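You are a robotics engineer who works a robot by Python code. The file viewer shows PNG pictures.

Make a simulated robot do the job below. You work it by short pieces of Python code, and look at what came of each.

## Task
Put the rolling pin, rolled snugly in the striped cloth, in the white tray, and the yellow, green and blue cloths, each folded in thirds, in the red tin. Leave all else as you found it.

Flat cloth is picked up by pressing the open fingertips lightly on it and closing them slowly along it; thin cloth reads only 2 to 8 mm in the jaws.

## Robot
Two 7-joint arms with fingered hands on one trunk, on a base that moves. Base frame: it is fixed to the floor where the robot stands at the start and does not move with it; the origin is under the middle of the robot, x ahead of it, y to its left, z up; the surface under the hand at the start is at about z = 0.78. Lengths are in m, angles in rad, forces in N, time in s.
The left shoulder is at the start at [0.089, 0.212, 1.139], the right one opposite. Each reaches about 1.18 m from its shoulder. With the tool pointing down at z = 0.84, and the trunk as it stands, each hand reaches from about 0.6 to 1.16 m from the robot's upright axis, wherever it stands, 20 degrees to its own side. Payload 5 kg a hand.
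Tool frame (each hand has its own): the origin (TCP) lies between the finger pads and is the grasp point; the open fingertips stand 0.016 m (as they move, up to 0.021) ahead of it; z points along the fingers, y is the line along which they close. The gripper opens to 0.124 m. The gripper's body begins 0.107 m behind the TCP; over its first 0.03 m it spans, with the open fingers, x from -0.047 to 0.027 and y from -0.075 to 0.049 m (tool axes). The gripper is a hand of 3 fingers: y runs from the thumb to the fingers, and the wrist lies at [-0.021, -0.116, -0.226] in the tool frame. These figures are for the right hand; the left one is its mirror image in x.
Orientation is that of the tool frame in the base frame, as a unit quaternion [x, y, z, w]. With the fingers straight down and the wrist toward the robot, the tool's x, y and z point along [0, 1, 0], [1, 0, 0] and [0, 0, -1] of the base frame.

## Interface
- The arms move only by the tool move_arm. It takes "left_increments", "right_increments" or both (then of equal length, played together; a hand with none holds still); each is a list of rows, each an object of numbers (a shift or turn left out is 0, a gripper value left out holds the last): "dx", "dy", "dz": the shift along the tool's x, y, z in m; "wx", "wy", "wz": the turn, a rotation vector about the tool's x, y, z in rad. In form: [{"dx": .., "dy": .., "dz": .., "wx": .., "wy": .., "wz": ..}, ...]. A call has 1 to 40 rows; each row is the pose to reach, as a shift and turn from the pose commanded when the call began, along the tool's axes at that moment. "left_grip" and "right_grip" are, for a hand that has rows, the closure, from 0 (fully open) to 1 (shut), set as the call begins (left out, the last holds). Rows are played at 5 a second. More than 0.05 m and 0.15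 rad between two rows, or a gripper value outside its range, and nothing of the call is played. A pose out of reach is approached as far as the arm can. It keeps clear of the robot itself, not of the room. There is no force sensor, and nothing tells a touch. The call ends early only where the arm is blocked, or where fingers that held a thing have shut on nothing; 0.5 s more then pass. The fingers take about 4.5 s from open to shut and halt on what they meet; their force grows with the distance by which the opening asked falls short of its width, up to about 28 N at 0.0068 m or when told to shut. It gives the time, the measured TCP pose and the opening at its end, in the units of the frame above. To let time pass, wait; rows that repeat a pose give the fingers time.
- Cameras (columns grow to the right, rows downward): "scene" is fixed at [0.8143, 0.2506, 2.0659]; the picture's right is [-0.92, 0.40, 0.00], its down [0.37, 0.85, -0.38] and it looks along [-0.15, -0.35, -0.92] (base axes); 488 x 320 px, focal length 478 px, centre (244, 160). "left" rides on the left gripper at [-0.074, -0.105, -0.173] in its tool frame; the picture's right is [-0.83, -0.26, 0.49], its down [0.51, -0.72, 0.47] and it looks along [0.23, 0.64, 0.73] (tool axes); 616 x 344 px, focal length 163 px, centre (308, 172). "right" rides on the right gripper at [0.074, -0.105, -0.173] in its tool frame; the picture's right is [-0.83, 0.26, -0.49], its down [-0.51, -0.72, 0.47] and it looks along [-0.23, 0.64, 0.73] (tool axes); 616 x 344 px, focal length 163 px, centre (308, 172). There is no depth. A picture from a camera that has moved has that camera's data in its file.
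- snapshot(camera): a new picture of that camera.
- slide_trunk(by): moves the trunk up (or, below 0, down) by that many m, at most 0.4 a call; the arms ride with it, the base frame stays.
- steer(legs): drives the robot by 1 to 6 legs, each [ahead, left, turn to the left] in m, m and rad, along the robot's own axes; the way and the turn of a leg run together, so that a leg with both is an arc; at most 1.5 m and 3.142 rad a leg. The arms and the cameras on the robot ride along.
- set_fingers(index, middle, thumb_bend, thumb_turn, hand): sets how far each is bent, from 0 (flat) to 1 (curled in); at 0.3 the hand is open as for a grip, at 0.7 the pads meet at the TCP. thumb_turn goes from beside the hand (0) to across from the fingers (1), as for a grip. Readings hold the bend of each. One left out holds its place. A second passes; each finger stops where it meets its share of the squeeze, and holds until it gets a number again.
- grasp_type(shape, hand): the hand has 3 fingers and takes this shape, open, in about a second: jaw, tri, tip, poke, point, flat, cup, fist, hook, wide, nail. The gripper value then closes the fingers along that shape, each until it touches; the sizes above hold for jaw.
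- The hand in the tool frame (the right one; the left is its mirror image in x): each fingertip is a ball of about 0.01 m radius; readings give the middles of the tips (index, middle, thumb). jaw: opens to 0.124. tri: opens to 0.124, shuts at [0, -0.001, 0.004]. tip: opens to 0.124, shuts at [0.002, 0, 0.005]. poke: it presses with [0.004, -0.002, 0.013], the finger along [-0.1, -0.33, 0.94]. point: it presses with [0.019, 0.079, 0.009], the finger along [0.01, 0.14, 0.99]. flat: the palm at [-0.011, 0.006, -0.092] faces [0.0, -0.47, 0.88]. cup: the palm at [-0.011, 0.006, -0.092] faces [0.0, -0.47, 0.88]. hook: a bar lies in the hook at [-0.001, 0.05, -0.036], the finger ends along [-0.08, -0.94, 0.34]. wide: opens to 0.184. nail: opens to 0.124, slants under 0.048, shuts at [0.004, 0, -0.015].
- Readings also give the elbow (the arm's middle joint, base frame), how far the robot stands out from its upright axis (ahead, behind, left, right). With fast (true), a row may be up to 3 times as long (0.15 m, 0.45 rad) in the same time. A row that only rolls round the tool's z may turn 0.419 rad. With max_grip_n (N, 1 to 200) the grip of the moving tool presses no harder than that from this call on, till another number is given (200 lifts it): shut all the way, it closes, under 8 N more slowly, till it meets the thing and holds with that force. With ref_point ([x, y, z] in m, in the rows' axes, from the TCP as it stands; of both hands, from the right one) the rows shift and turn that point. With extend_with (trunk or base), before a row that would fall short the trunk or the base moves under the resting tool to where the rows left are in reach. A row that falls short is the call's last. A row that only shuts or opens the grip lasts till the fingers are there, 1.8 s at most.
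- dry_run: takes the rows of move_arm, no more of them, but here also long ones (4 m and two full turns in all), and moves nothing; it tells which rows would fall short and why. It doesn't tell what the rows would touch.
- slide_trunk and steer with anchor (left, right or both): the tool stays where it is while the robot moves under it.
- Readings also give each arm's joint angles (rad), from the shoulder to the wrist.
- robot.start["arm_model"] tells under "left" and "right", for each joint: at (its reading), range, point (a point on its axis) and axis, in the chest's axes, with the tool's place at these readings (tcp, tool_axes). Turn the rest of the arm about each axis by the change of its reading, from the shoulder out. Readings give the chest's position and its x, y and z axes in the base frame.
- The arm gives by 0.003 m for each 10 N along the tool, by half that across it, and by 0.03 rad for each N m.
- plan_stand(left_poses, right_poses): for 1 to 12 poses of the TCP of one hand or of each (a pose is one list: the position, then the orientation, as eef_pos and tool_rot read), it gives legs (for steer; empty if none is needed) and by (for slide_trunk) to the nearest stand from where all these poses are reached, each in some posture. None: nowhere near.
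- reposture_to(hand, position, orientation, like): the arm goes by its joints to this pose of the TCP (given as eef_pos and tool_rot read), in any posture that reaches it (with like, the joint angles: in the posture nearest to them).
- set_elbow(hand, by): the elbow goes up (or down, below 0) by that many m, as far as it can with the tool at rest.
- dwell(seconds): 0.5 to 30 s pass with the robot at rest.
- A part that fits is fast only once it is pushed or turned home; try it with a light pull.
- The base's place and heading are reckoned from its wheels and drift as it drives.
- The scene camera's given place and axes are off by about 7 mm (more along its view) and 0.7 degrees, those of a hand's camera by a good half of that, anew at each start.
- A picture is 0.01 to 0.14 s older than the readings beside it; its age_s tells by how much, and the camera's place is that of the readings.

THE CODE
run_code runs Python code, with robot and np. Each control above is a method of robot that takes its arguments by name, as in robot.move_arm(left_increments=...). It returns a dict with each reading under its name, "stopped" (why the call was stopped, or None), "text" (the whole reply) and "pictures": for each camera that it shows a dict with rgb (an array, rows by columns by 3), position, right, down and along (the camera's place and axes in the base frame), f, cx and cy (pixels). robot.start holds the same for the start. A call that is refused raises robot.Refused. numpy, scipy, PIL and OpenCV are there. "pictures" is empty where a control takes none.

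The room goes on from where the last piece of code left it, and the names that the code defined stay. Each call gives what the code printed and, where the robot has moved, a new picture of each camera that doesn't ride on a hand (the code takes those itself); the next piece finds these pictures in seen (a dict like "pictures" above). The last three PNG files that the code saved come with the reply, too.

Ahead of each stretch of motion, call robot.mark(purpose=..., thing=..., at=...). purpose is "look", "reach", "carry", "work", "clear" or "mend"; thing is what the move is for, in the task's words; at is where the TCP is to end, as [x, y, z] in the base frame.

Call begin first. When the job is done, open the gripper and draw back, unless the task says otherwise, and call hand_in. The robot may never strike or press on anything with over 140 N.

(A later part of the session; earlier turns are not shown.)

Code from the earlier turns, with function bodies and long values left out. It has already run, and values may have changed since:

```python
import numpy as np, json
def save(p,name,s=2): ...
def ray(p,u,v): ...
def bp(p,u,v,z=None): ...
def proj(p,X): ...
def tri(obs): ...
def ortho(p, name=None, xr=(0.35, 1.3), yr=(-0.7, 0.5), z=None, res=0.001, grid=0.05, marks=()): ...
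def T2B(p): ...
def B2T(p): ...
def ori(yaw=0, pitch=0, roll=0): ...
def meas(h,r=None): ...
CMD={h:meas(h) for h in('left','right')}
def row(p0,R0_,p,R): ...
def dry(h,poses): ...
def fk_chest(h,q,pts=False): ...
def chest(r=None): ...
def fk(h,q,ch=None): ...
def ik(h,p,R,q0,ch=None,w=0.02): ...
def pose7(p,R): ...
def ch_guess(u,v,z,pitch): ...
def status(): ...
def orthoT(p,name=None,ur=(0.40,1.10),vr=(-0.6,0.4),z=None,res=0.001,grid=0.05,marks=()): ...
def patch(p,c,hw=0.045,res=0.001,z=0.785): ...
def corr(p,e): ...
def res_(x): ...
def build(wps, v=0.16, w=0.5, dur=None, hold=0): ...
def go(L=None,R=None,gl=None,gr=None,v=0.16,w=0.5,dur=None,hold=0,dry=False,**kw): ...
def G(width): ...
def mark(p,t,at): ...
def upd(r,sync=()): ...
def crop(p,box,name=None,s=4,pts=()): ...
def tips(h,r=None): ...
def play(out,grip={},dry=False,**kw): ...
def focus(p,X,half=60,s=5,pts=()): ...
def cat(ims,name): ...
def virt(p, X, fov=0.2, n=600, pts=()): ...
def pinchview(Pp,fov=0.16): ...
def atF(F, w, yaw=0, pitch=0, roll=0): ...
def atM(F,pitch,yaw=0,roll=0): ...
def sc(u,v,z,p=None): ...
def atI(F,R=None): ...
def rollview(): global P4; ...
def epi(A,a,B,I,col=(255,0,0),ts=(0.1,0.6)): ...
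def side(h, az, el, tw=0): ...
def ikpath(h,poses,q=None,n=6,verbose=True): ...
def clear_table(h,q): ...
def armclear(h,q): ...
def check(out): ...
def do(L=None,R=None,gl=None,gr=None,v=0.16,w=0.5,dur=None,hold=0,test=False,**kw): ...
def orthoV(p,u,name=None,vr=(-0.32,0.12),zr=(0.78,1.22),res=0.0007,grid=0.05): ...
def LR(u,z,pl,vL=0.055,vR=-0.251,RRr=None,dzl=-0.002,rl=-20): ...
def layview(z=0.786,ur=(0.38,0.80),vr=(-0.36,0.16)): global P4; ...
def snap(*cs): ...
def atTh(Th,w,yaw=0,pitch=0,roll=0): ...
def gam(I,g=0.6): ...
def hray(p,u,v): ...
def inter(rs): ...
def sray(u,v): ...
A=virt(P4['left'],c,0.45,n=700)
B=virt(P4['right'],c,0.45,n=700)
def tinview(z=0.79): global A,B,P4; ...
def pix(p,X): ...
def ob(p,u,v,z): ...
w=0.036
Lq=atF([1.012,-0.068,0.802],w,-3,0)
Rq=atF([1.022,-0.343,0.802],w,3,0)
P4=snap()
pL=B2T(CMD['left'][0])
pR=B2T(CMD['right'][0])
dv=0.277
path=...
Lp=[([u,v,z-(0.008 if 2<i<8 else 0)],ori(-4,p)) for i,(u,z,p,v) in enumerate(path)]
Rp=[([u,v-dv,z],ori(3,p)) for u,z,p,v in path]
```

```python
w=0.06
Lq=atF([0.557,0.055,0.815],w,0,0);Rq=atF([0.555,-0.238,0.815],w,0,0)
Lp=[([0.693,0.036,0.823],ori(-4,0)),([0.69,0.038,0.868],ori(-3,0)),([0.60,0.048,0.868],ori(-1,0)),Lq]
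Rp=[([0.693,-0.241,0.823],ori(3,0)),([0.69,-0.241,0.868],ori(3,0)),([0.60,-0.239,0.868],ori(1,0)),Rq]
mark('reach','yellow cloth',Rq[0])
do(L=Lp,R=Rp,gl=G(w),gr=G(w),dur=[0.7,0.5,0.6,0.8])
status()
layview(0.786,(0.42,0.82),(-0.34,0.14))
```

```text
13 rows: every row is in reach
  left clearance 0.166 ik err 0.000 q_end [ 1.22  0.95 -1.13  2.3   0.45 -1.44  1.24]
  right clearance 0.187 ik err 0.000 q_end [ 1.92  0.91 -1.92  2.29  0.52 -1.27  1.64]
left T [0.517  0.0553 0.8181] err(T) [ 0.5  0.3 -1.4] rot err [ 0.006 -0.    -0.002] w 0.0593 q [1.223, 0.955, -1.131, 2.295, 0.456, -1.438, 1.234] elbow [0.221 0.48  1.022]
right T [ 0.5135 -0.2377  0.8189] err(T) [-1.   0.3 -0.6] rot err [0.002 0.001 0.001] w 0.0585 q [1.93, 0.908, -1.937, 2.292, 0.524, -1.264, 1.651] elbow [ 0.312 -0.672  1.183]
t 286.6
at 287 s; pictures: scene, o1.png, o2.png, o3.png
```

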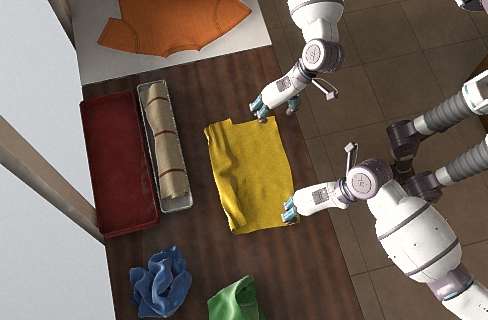

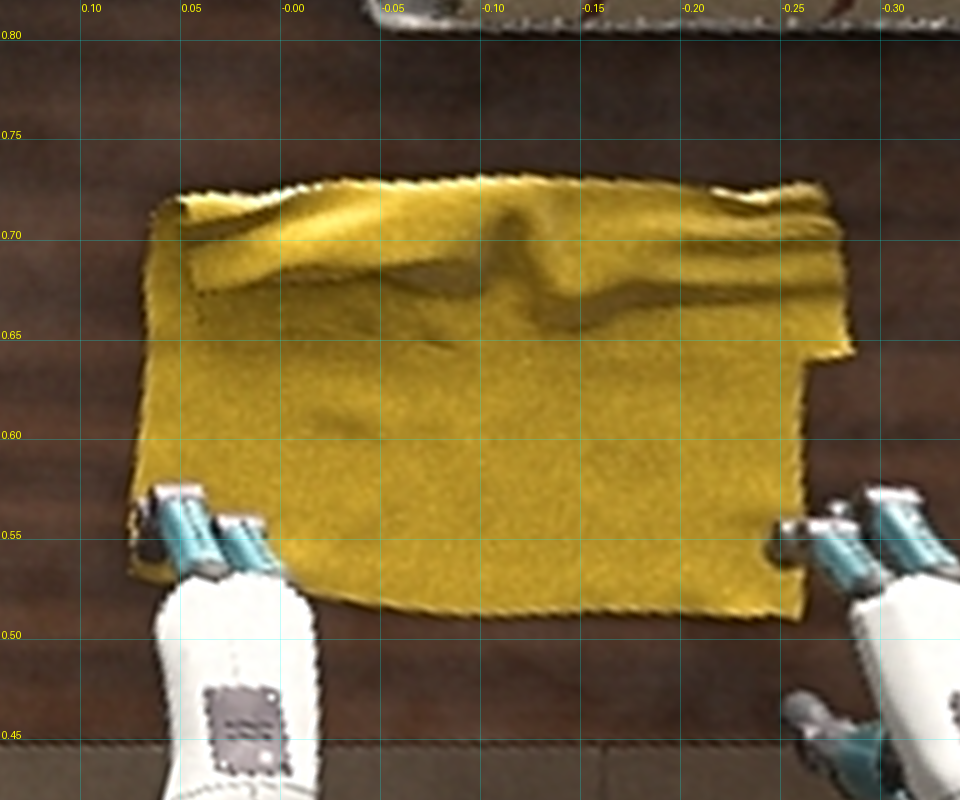

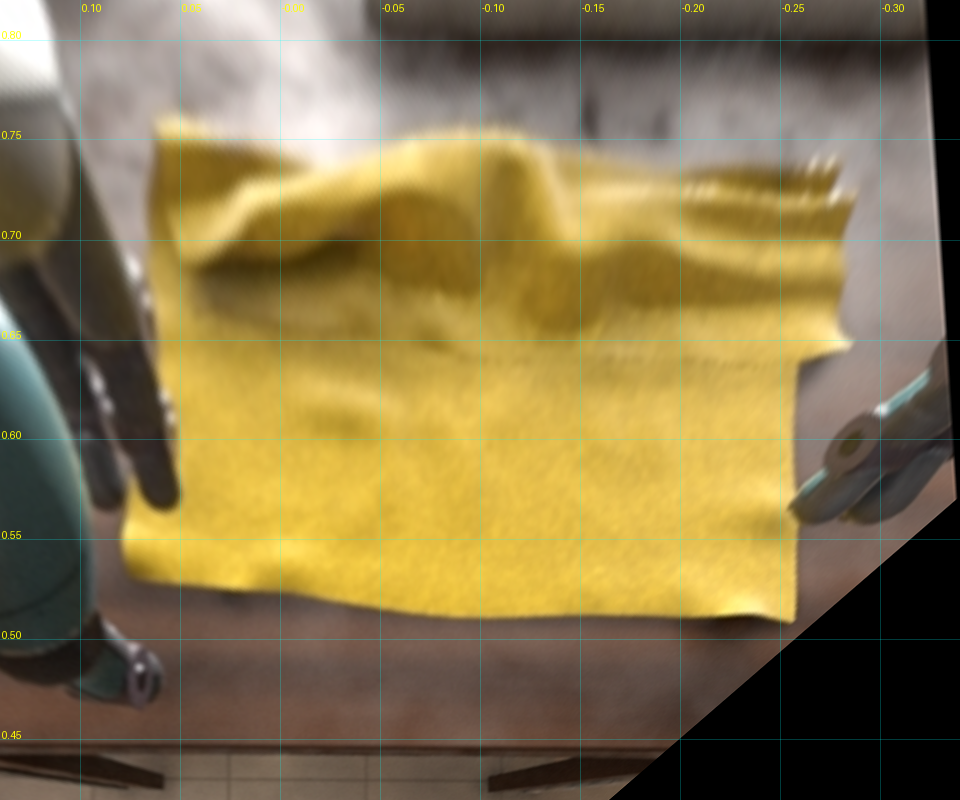

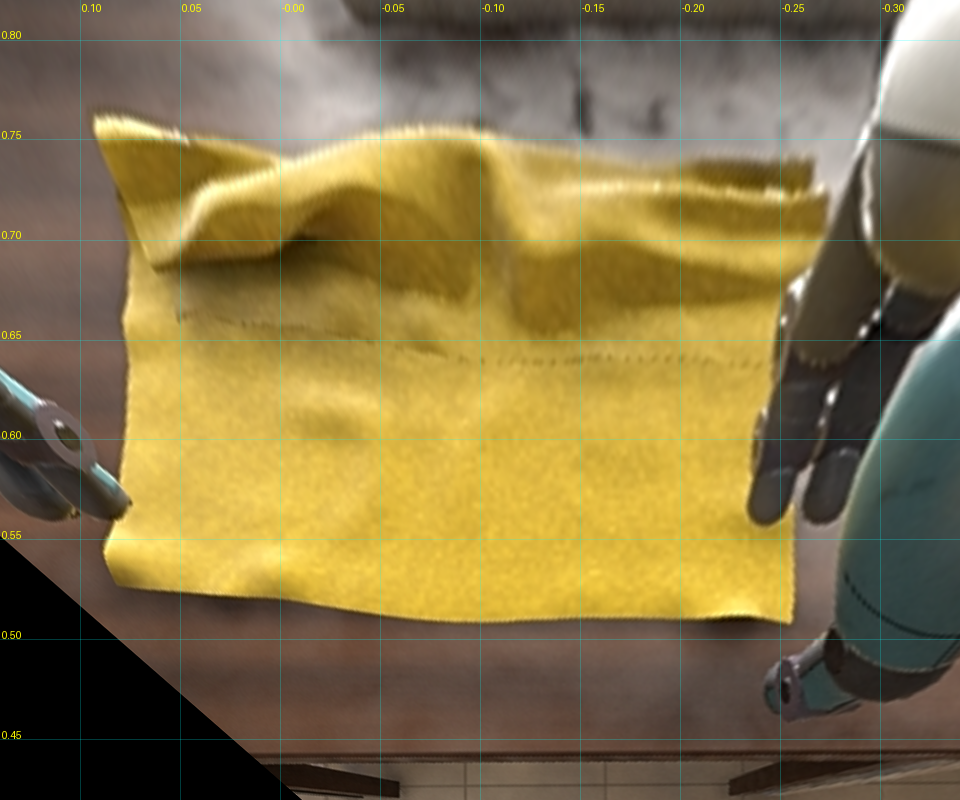

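```python
w=0.06
Lp=[atF([0.63,0.015,0.83],w,0,-5),atF([0.662,0.000,0.812],w,0,-8),atF([0.664,0.000,0.798],w,0,-8),atF([0.648,0.009,0.798],w,0,-8),atF([0.630,0.018,0.798],w,0,-8),atF([0.622,0.022,0.815],w,0,-6),atF([0.572,0.052,0.818],w,0,-1)]
Rp=[atF([0.625,-0.228,0.83],w,0,-5),atF([0.653,-0.222,0.812],w,0,-8),atF([0.654,-0.222,0.7975],w,0,-8),atF([0.642,-0.213,0.7975],w,0,-8),atF([0.630,-0.204,0.7975],w,0,-8),atF([0.622,-0.205,0.815],w,0,-6),atF([0.556,-0.236,0.818],w,0,-1)]
mark('work','yellow cloth',Rp[4][0])
do(L=Lp,R=Rp,dur=[0.6,0.45,0.45,0.55,0.55,0.4,0.6])
status()
layview(0.788,(0.42,0.82),(-0.34,0.14))
```

```text
18 rows: every row is in reach
  left clearance 0.160 ik err 0.000 q_end [ 1.25  0.93 -1.12  2.26  0.49 -1.45  1.21]
  right clearance 0.186 ik err 0.000 q_end [ 1.93  0.9  -1.92  2.29  0.56 -1.27  1.63]
left T [0.5324 0.0526 0.8217] err(T) [ 0.8  0.6 -1.5] rot err [ 0.005 -0.005 -0.002] w 0.0593 q [1.251, 0.935, -1.127, 2.255, 0.499, -1.436, 1.213] elbow [0.232 0.474 1.024]
right T [ 0.5147 -0.2351  0.8226] err(T) [-0.9  0.9 -0.6] rot err [-0.     0.002  0.001] w 0.0585 q [1.948, 0.897, -1.943, 2.286, 0.557, -1.26, 1.646] elbow [ 0.317 -0.669  1.189]
t 290.7
at 291 s; pictures: scene, o1.png, o2.png, o3.png
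```

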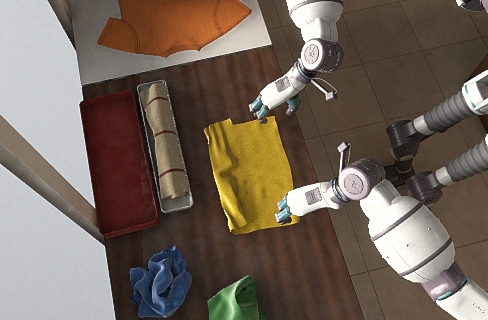

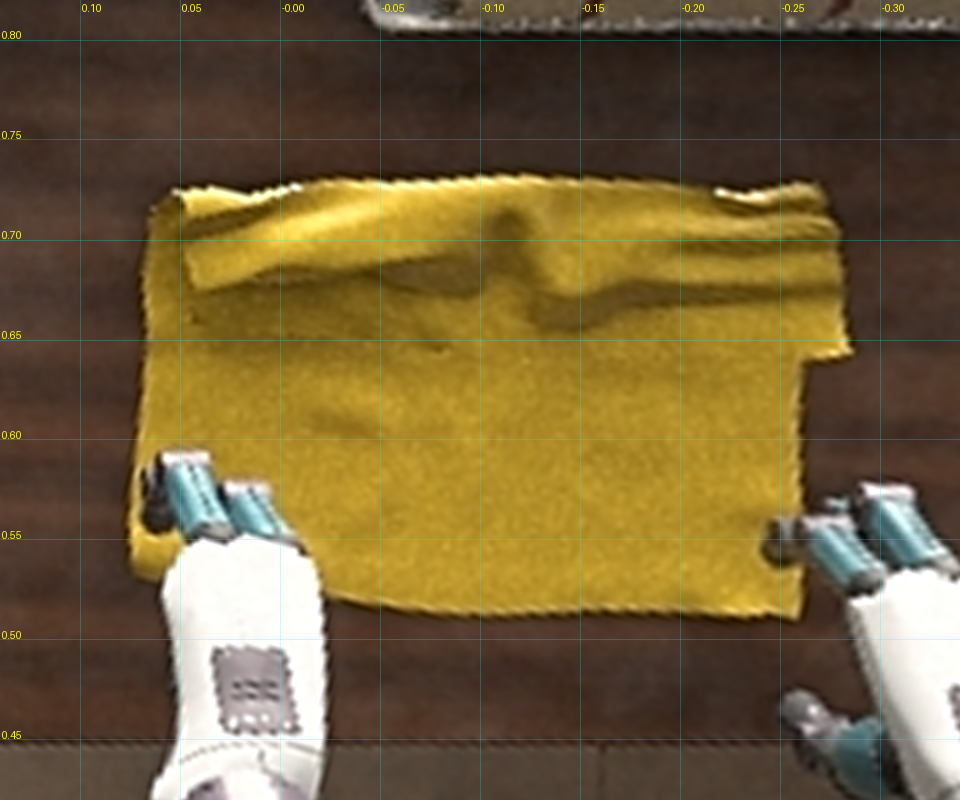

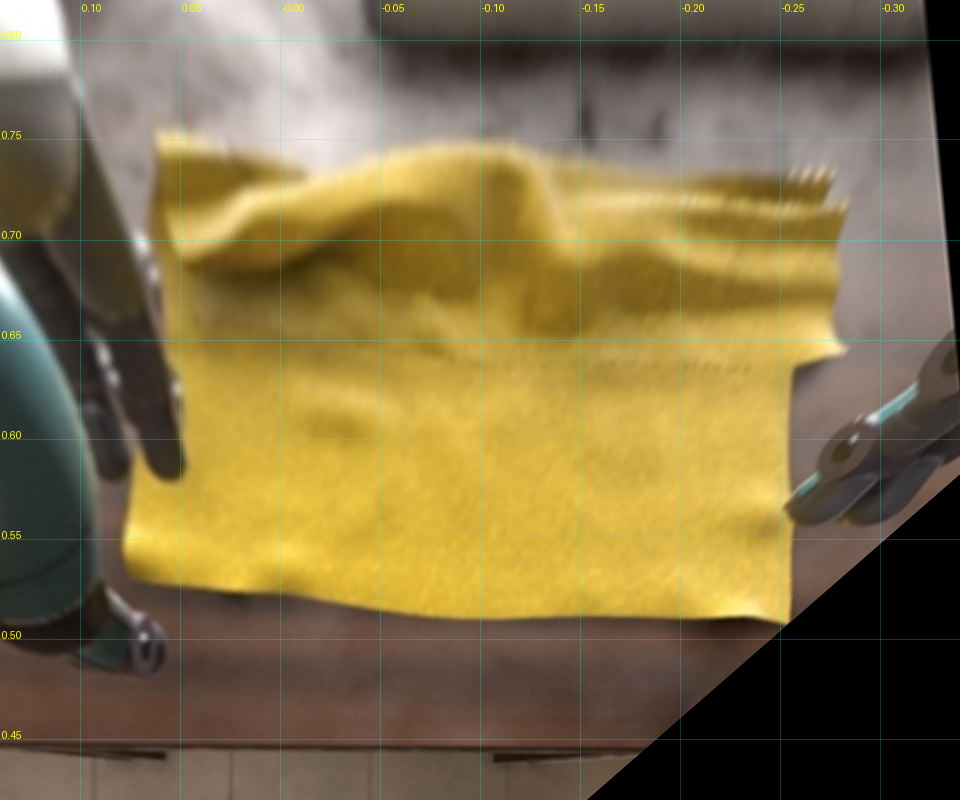

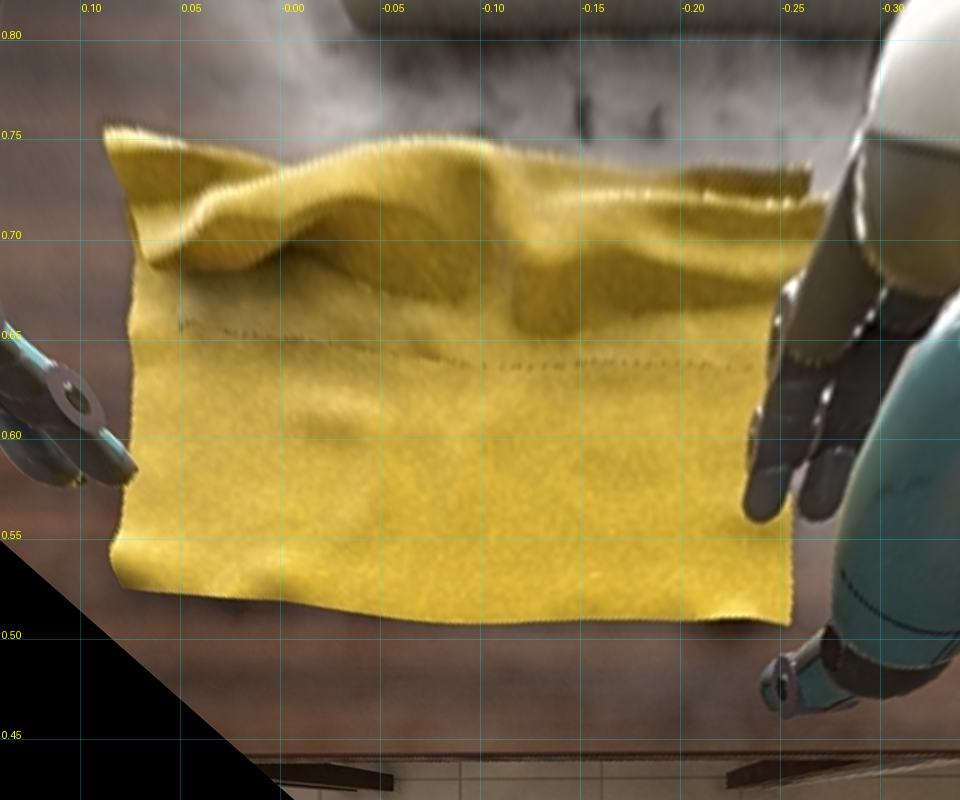

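```python
Lp=[atF([0.63,0.018,0.828],w,0,-5),atF([0.662,0.000,0.812],w,0,-8),atF([0.664,0.000,0.794],w,0,-8)]
Rp=[atF([0.625,-0.228,0.828],w,0,-5),atF([0.653,-0.222,0.812],w,0,-8),atF([0.654,-0.222,0.7932],w,0,-8)]
mark('work','yellow cloth',Rp[-1][0])
do(L=Lp,R=Rp,dur=[0.55,0.45,0.55])
status()
for h in('left','right'): print(h,[np.round(B2T(t),4) for t in tips(h)])
P4=snap();pinchview(P4,0.2)
```

```text
8 rows: every row is in reach
  left clearance 0.157 ik err 0.000 q_end [ 1.36  0.71 -1.13  1.94  0.64 -1.46  1.09]
  right clearance 0.181 ik err 0.000 q_end [ 1.97  0.77 -1.9   1.97  0.83 -1.12  1.44]
left T [6.255e-01 4.000e-04 8.037e-01] err(T) [ 1.   0.4 -0.4] rot err [-0.001 -0.005  0.   ] w 0.0592 q [1.358, 0.714, -1.127, 1.936, 0.637, -1.452, 1.082] elbow [0.309 0.396 1.003]
right T [ 0.6134 -0.2208  0.8037] err(T) [-1.2  1.2  0.4] rot err [-0.     0.004 -0.   ] w 0.0587 q [1.962, 0.768, -1.894, 1.965, 0.824, -1.121, 1.442] elbow [ 0.36  -0.624  1.192]
t 292.8
left [array([ 0.663 , -0.0082,  0.7933]), array([0.6645, 0.0164, 0.7936]), array([0.5849, 0.0015, 0.8063])]
right [array([ 0.6515, -0.2122,  0.7933]), array([ 0.6514, -0.2374,  0.7927]), array([ 0.572 , -0.2205,  0.8051])]
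at 293 s; pictures: scene, c1.png, c2.png
```

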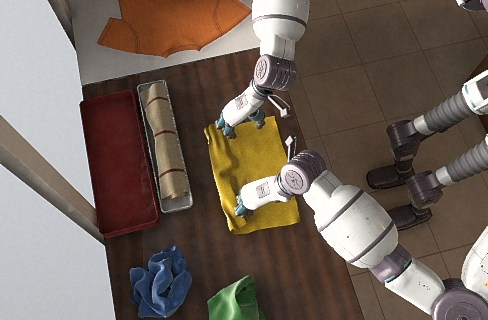

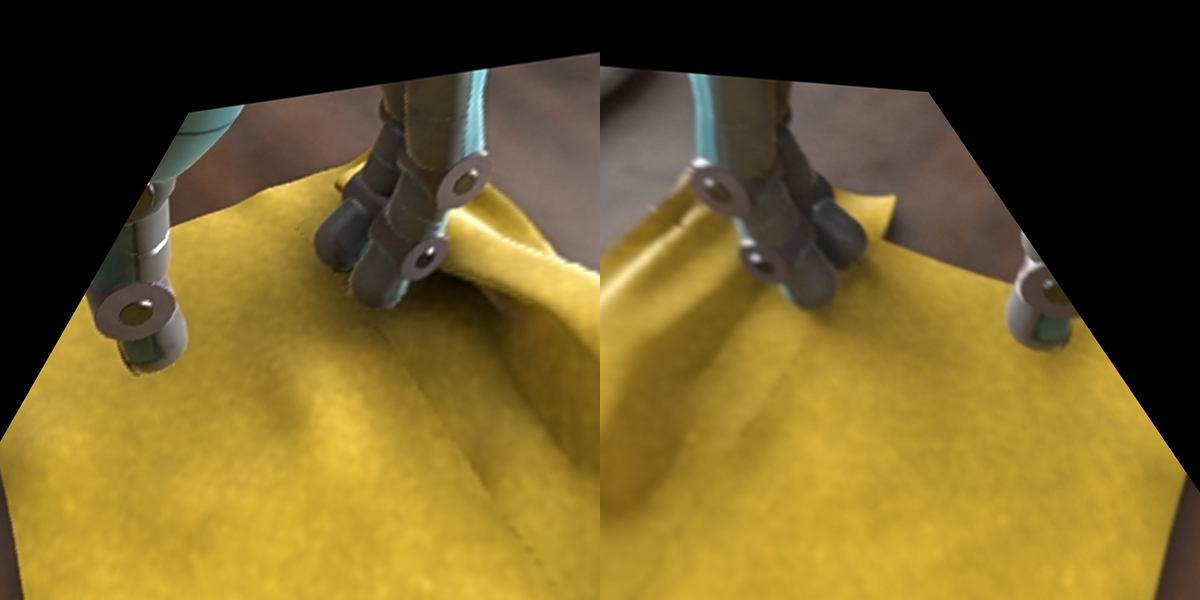

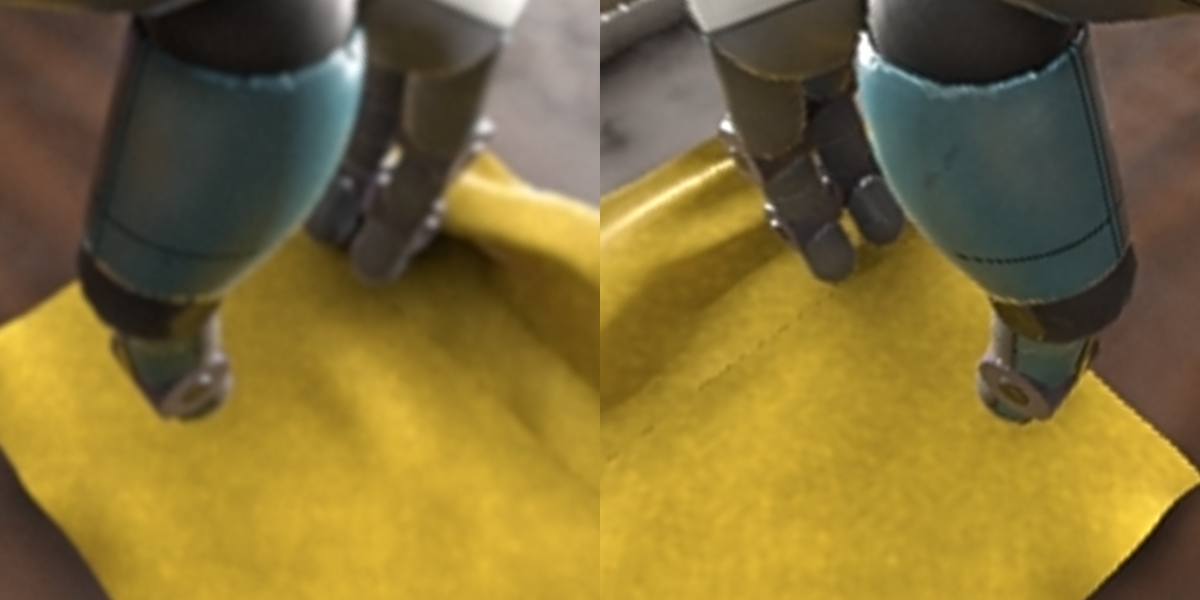

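```python
Lp=[atF([0.660,0.002,0.7928],w,0,-8),atF([0.630,0.018,0.7926],w,0,-8)]
Rp=[atF([0.651,-0.220,0.7922],w,0,-8),atF([0.630,-0.204,0.7922],w,0,-8)]
do(L=Lp,R=Rp,dur=[0.25,0.9])
status()
layview(0.788,(0.42,0.82),(-0.34,0.14))
```

```text
6 rows: every row is in reach
  left clearance 0.157 ik err 0.000 q_end [ 1.32  0.78 -1.13  2.03  0.63 -1.46  1.11]
  right clearance 0.180 ik err 0.000 q_end [ 1.95  0.75 -1.9   2.02  0.79 -1.17  1.5 ]
left T [0.5913 0.0178 0.8029] err(T) [ 0.8 -0.2  0.2] rot err [-0.005 -0.006  0.   ] w 0.0598 q [1.316, 0.78, -1.117, 2.033, 0.621, -1.459, 1.112] elbow [0.283 0.422 1.004]
right T [ 0.5907 -0.2036  0.8037] err(T) [0.2 0.4 1.4] rot err [-0.006  0.004  0.002] w 0.0593 q [1.96, 0.754, -1.902, 2.019, 0.791, -1.162, 1.508] elbow [ 0.365 -0.619  1.19 ]
t 294.4
at 294 s; pictures: scene, o1.png, o2.png, o3.png
```

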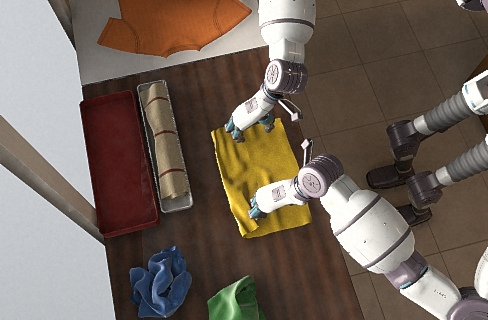

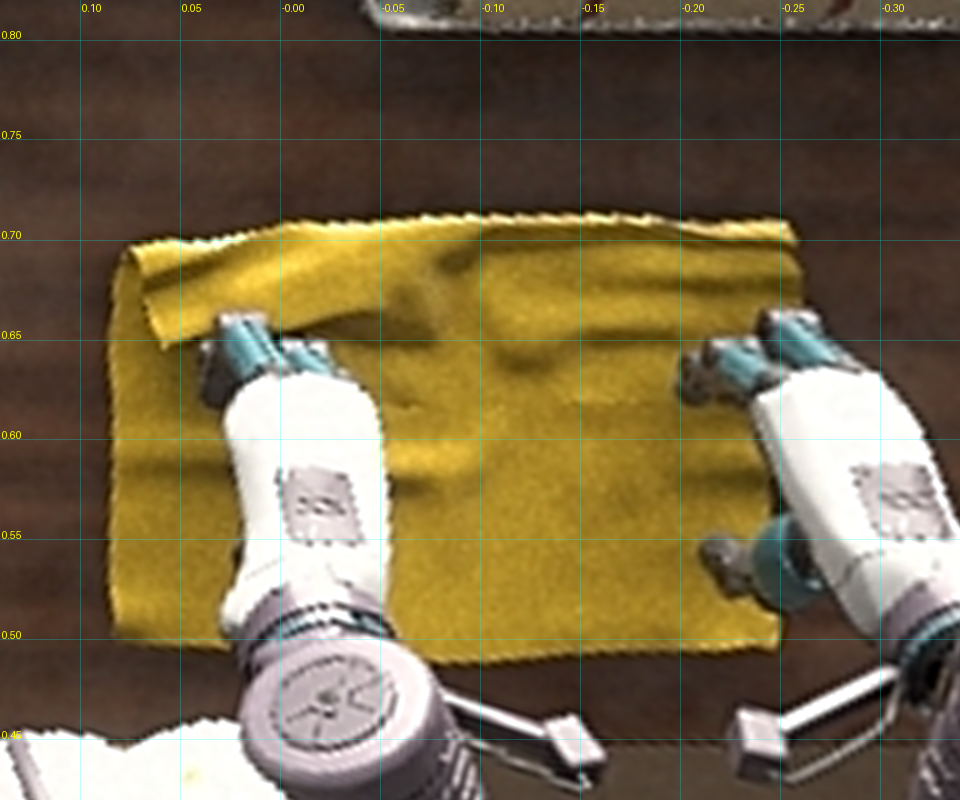

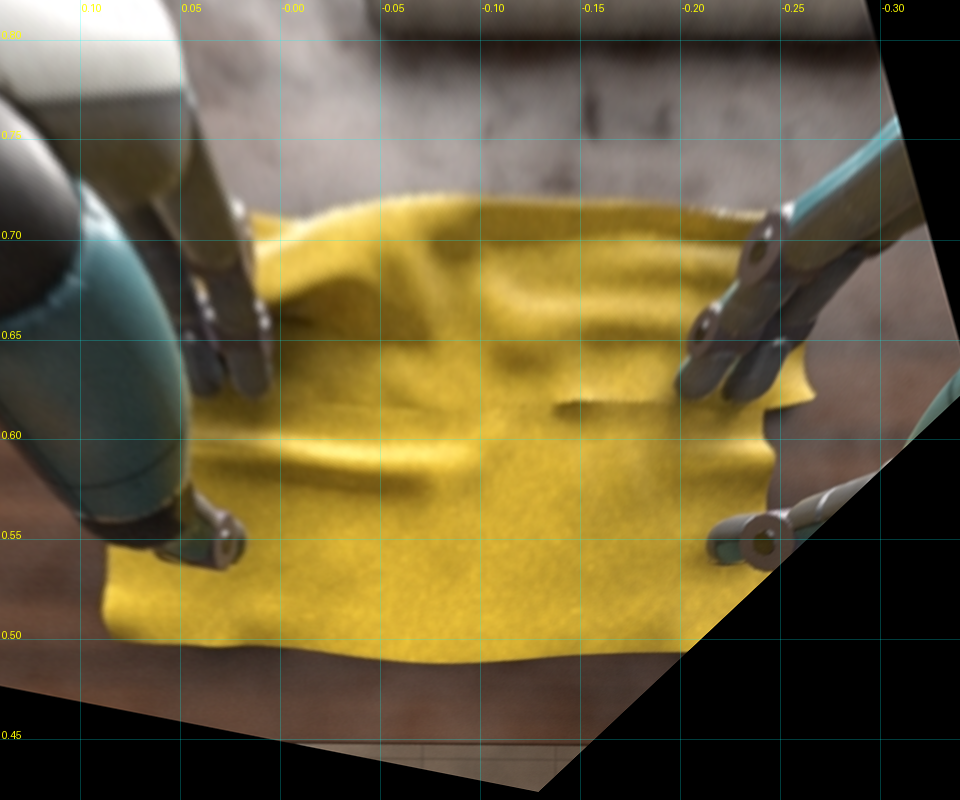

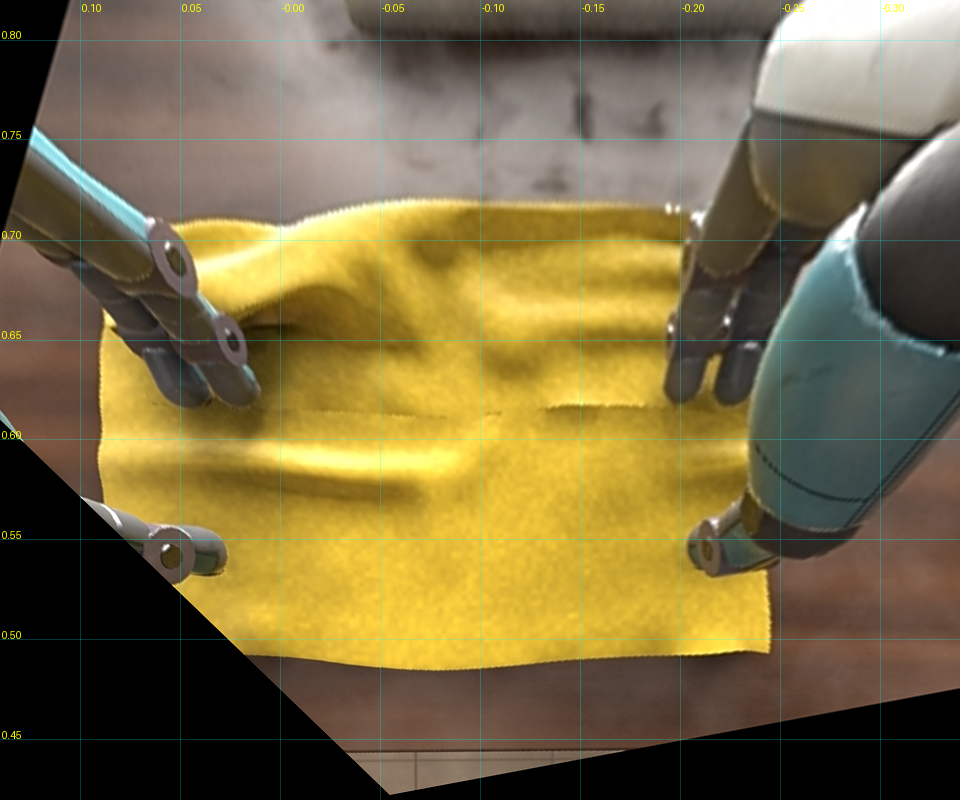

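```python
vL,vR=0.063,-0.226
def dragpath(v,u0,u1,z0,z1,w=0.06):
    P=[atF([u0+0.003,v,z0+0.014],w,0,-1),atF([u0,v,z0],w,0,0)]
    for f,p in((0.33,3),(0.58,17),(0.8,34),(1,48)):
        P.append(atF([u0+(u1-u0)*f,v,z0+(z1-z0)*f],w,0,p))
    return P
Lp=[atF([0.627,0.021,0.812],w,0,-7),atF([0.575,0.052,0.818],w,0,-3)]+dragpath(vL,0.540,0.460,0.7918,0.7888)
Rp=[atF([0.627,-0.205,0.812],w,0,-7),atF([0.572,-0.220,0.818],w,0,-3)]+dragpath(vR,0.535,0.461,0.7915,0.7912)
mark('reach','yellow cloth',Rp[-1][0])
do(L=Lp,R=Rp,dur=[0.35,0.5,0.4,0.45,0.5,0.5,0.55,0.55])
status()
for h in('left','right'): print(h,[np.round(B2T(t),4) for t in tips(h)])
P4=snap();pinchview(P4,0.16)
orthoT(P4['scene'],'o1.png',ur=(0.38,0.70),vr=(-0.32,0.14),z=0.783,res=0.0004,grid=0.02)
```

```text
19 rows: every row is in reach
  left clearance 0.166 ik err 0.000 q_end [ 0.74  1.   -1.39  2.28 -1.1  -1.35  1.79]
  right clearance 0.159 ik err 0.000 q_end [ 1.5   0.77 -2.25  2.28 -0.88 -1.82  2.  ]
left T [0.4298 0.064  0.7625] err(T) [0.2 1.  0.8] rot err [-0.     0.    -0.002] w 0.0605 q [0.731, 1.005, -1.375, 2.286, -1.105, -1.347, 1.789] elbow [0.083 0.495 0.961]
right T [ 0.4297 -0.225   0.7664] err(T) [-0.9  1.   2.3] rot err [-0.005  0.003  0.003] w 0.0604 q [1.34, 0.845, -2.063, 2.278, -0.951, -1.719, 1.916] elbow [ 0.243 -0.652  1.   ]
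t 298.7
left [array([0.4604, 0.0562, 0.7895]), array([0.4604, 0.0791, 0.7892]), array([0.4048, 0.0651, 0.7303])]
right [array([ 0.46  , -0.2156,  0.793 ]), array([ 0.4594, -0.2412,  0.7923]), array([ 0.4056, -0.2246,  0.7328])]
at 299 s; pictures: scene, c1.png, c2.png, o1.png
```

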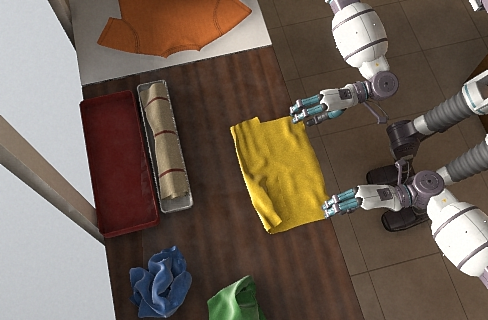

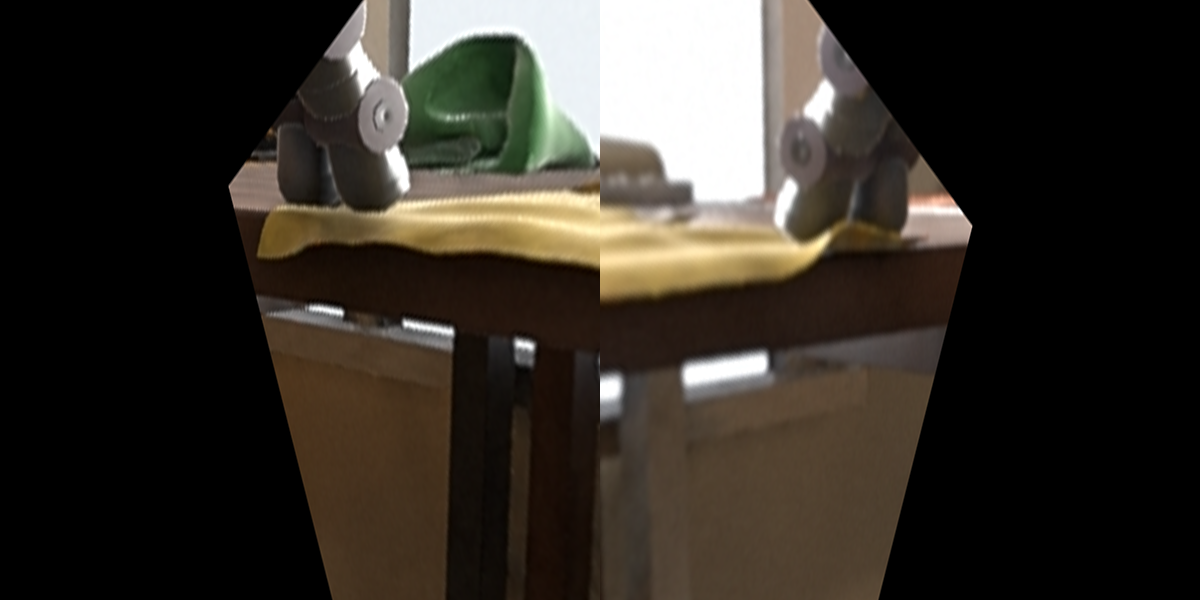

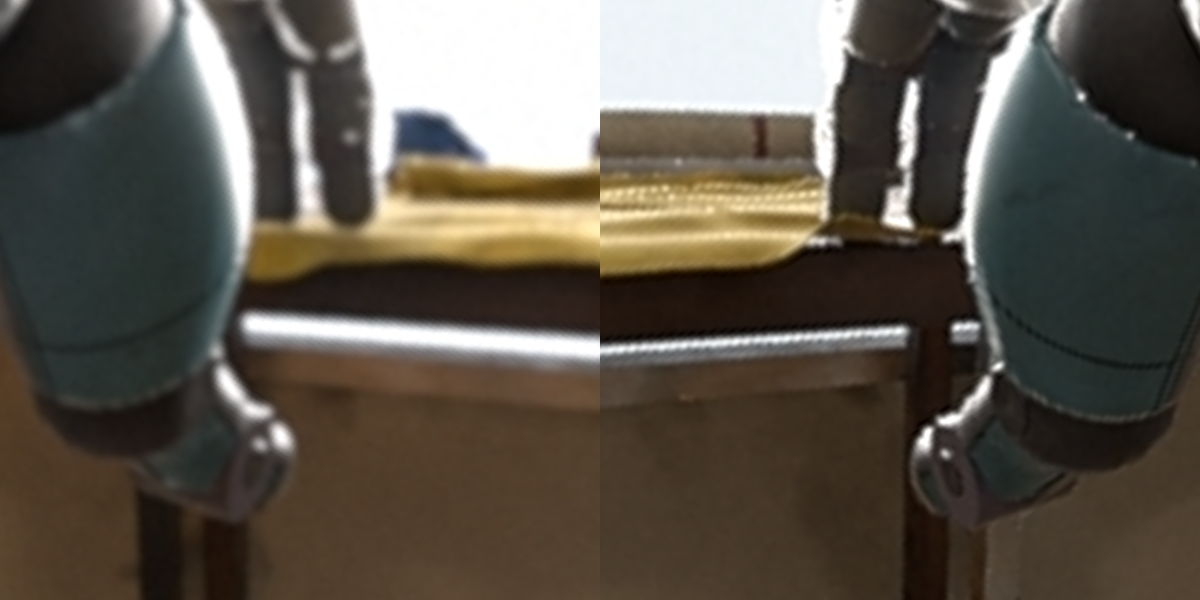

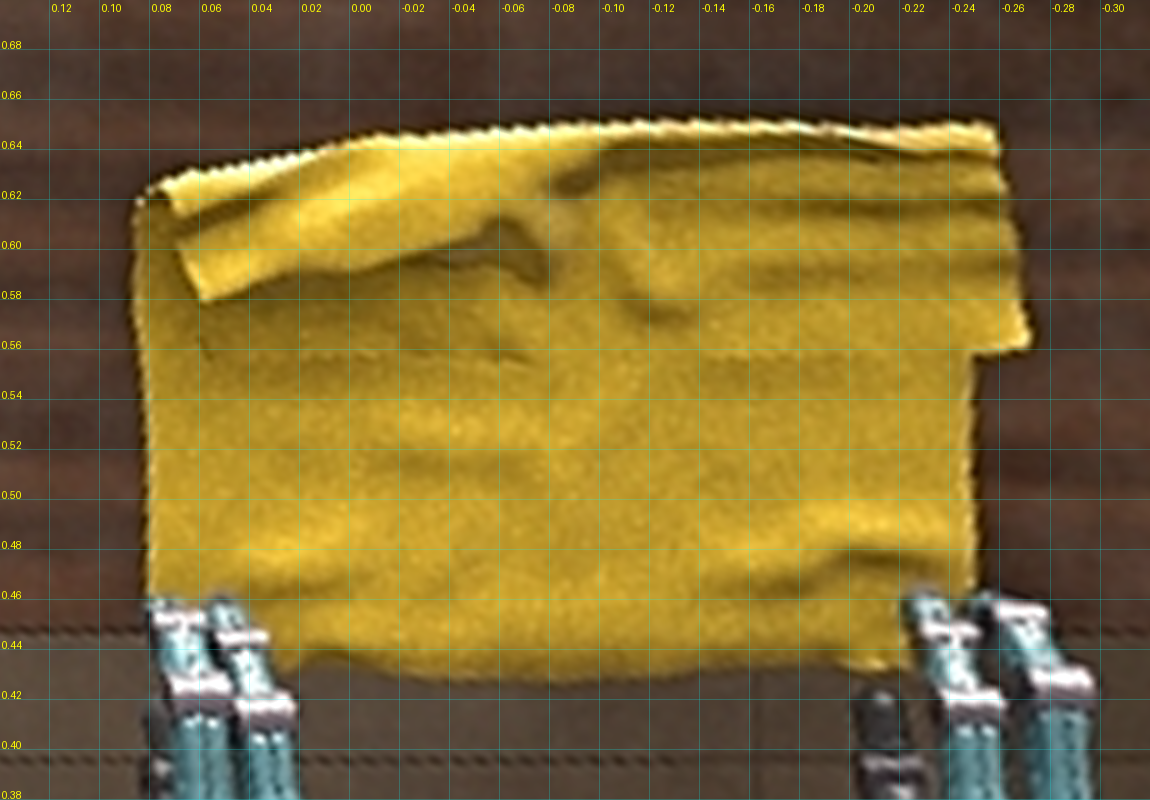

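```python
def scoop1(v,z,u0=0.460,u1=0.451):
    return [atF([u0+(u1-u0)*f,v,z],w_,0,p) for f,w_,p in((0.3,0.044,53),(0.65,0.030,57),(1,0.018,58))]
Lp=scoop1(vL,0.7893);Rp=scoop1(vR,0.7922,0.461,0.450)
do(L=Lp,R=Rp,gl=G(0.02),gr=G(0.02),dur=[0.45,0.5,0.5])
status()
for h in('left','right'): print(h,[np.round(B2T(t),4) for t in tips(h)])
P4=snap();pinchview(P4,0.12)
orthoT(P4['scene'],'o1.png',ur=(0.38,0.70),vr=(-0.32,0.14),z=0.783,res=0.0004,grid=0.02)
```

```text
8 rows: every row is in reach
  left clearance 0.189 ik err 0.000 q_end [ 0.72  0.98 -1.39  2.21 -1.31 -1.39  1.87]
  right clearance 0.165 ik err 0.000 q_end [ 1.32  0.82 -2.09  2.21 -1.13 -1.78  1.93]
left T [0.4373 0.0634 0.7766] err(T) [0.5 0.4 1.5] rot err [-0.002 -0.002 -0.005] w 0.019 q [0.714, 0.979, -1.382, 2.218, -1.312, -1.384, 1.874] elbow [0.08  0.488 0.949]
right T [ 0.4344 -0.2251  0.779 ] err(T) [-1.4  0.9  1. ] rot err [ 0.001  0.002 -0.002] w 0.0209 q [1.218, 0.853, -1.962, 2.213, -1.169, -1.703, 1.895] elbow [ 0.213 -0.653  0.975]
t 300.9
left [array([0.4506, 0.0556, 0.7892]), array([0.4485, 0.0795, 0.789 ]), array([0.4341, 0.0623, 0.7726])]
right [array([ 0.4494, -0.2175,  0.7933]), array([ 0.4497, -0.2403,  0.7929]), array([ 0.4281, -0.2239,  0.7655])]
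at 301 s; pictures: scene, c1.png, c2.png, o1.png
```

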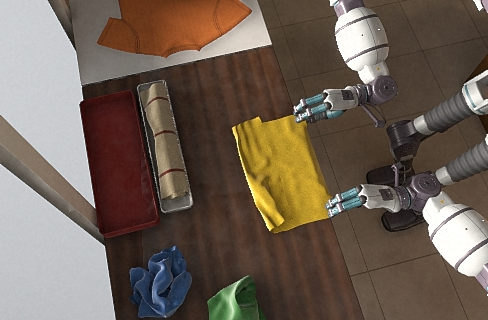

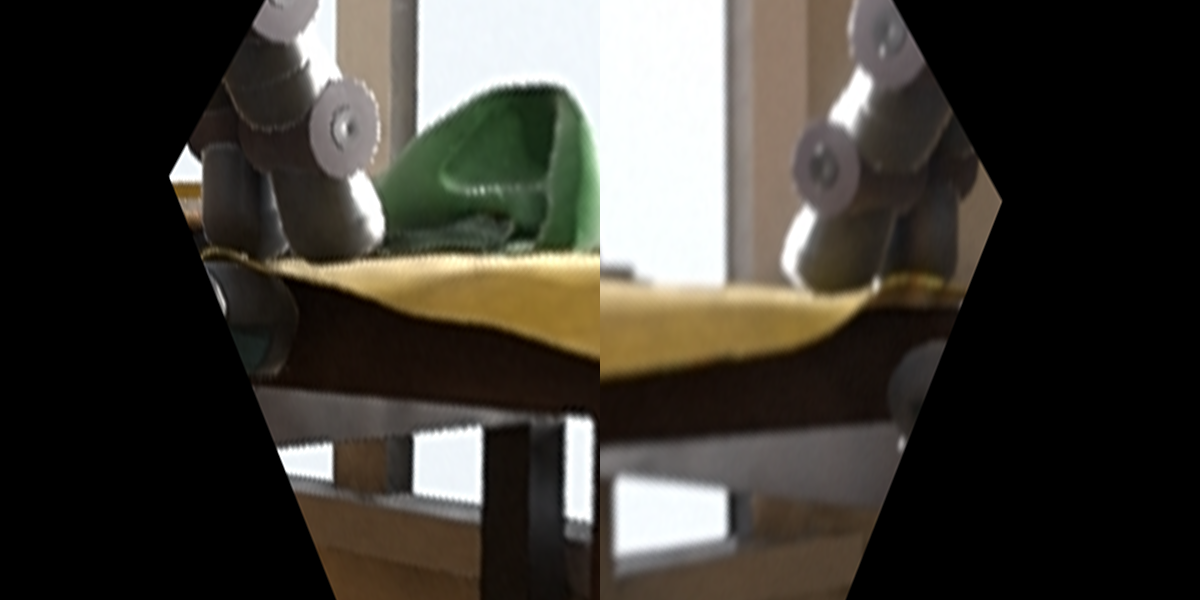

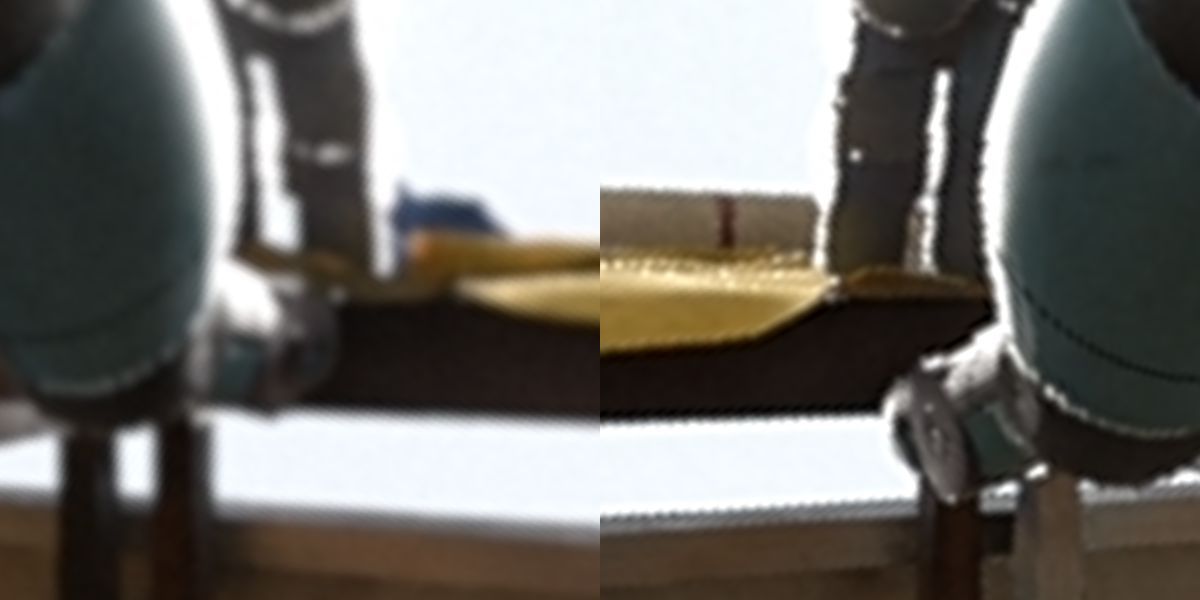

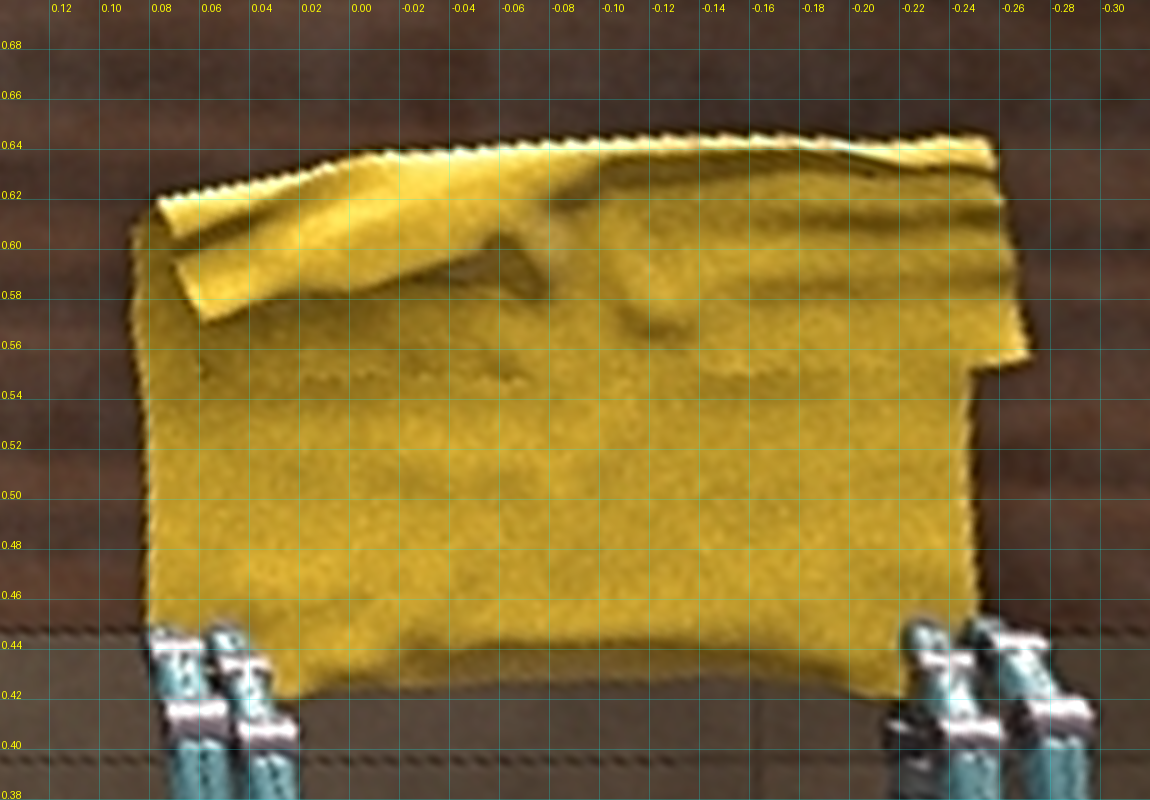

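```python
Lp=[atF([0.447,vL,0.7935],0.006,0,58),atF([0.444,vL,0.7935],0.0,0,57)]
Rp=[atF([0.447,vR,0.7965],0.008,0,58),atF([0.444,vR,0.7965],0.0,0,57)]
do(L=Lp,R=Rp,gl=1,gr=1,dur=[0.3,0.3],hold=2,max_grip_n=25)
status()
path=[(0.467,0.838,50),(0.537,0.92,34),(0.59,1.03,18),(0.565,1.145,4)]
Lp=[([u,vL,z],ori(-2*i,p)) for i,(u,z,p) in enumerate(path)];Rp=[([u,vR-0.001*i,z+0.001],ori(2*i,p)) for i,(u,z,p) in enumerate(path)]
mark('work','yellow cloth',Rp[-1][0])
do(L=Lp,R=Rp,dur=[0.6,0.7,0.8,0.8])
status()
def hangview(u,vc,zc=0.98):
    global P4,A,B
    P4=snap();c=T2B([u,vc,zc])
    A=virt(P4['left'],c,0.5,n=700);B=virt(P4['right'],c,0.5,n=700)
    cat([gam(A,0.8),gam(B,0.8)],'c1.png')
    cat([gam(orthoV(P4[h],u,vr=(vc-0.22,vc+0.22),zr=(0.78,zc+0.2),res=0.0007),0.8) for h in('left','right')],'c2.png')
    orthoT(P4['scene'],'o1.png',ur=(u-0.12,u+0.12),vr=(vc-0.33,vc+0.23),z=0.83,res=0.0005,grid=0.02)
hangview(0.565,-0.083)
```

```text
5 rows: every row is in reach
  left clearance 0.189 ik err 0.000 q_end [ 0.72  0.99 -1.38  2.26 -1.28 -1.38  1.84]
  right clearance 0.176 ik err 0.000 q_end [ 1.23  0.87 -1.95  2.25 -1.14 -1.7   1.87]
left T [0.4351 0.064  0.7863] err(T) [ 0.6  1.  -0.8] rot err [ 0.003  0.    -0.   ] w 0.0058 q [0.714, 0.995, -1.374, 2.255, -1.279, -1.379, 1.841] elbow [0.078 0.492 0.954]
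right T [ 0.433  -0.2251  0.7897] err(T) [-1.5  0.9 -0.4] rot err [0.002 0.002 0.   ] w 0.0 q [1.222, 0.867, -1.951, 2.251, -1.147, -1.695, 1.873] elbow [ 0.212 -0.658  0.98 ]
t 303.2
15 rows: every row is in reach
  left clearance 0.175 ik err 0.006 q_end [ 1.74  0.92 -0.88  2.27  1.05 -1.7   1.02]
  right clearance 0.176 ik err 0.000 q_end [ 2.11  0.92 -1.31  2.26  1.12 -1.52  1.19]
left T [0.5669 0.0641 1.1436] err(T) [ 1.9  1.1 -1.4] rot err [ 0.005 -0.005  0.003] w 0.0017 q [1.726, 0.918, -0.866, 2.267, 1.047, -1.702, 1.009] elbow [0.307 0.472 1.159]
right T [ 0.5646 -0.2283  1.1457] err(T) [-0.4  0.7 -0.3] rot err [-0.004  0.007 -0.   ] w 0.0 q [2.105, 0.929, -1.316, 2.262, 1.119, -1.518, 1.196] elbow [ 0.309 -0.677  1.263]
t 307.3
at 308 s; pictures: scene, c1.png, c2.png, o1.png
```

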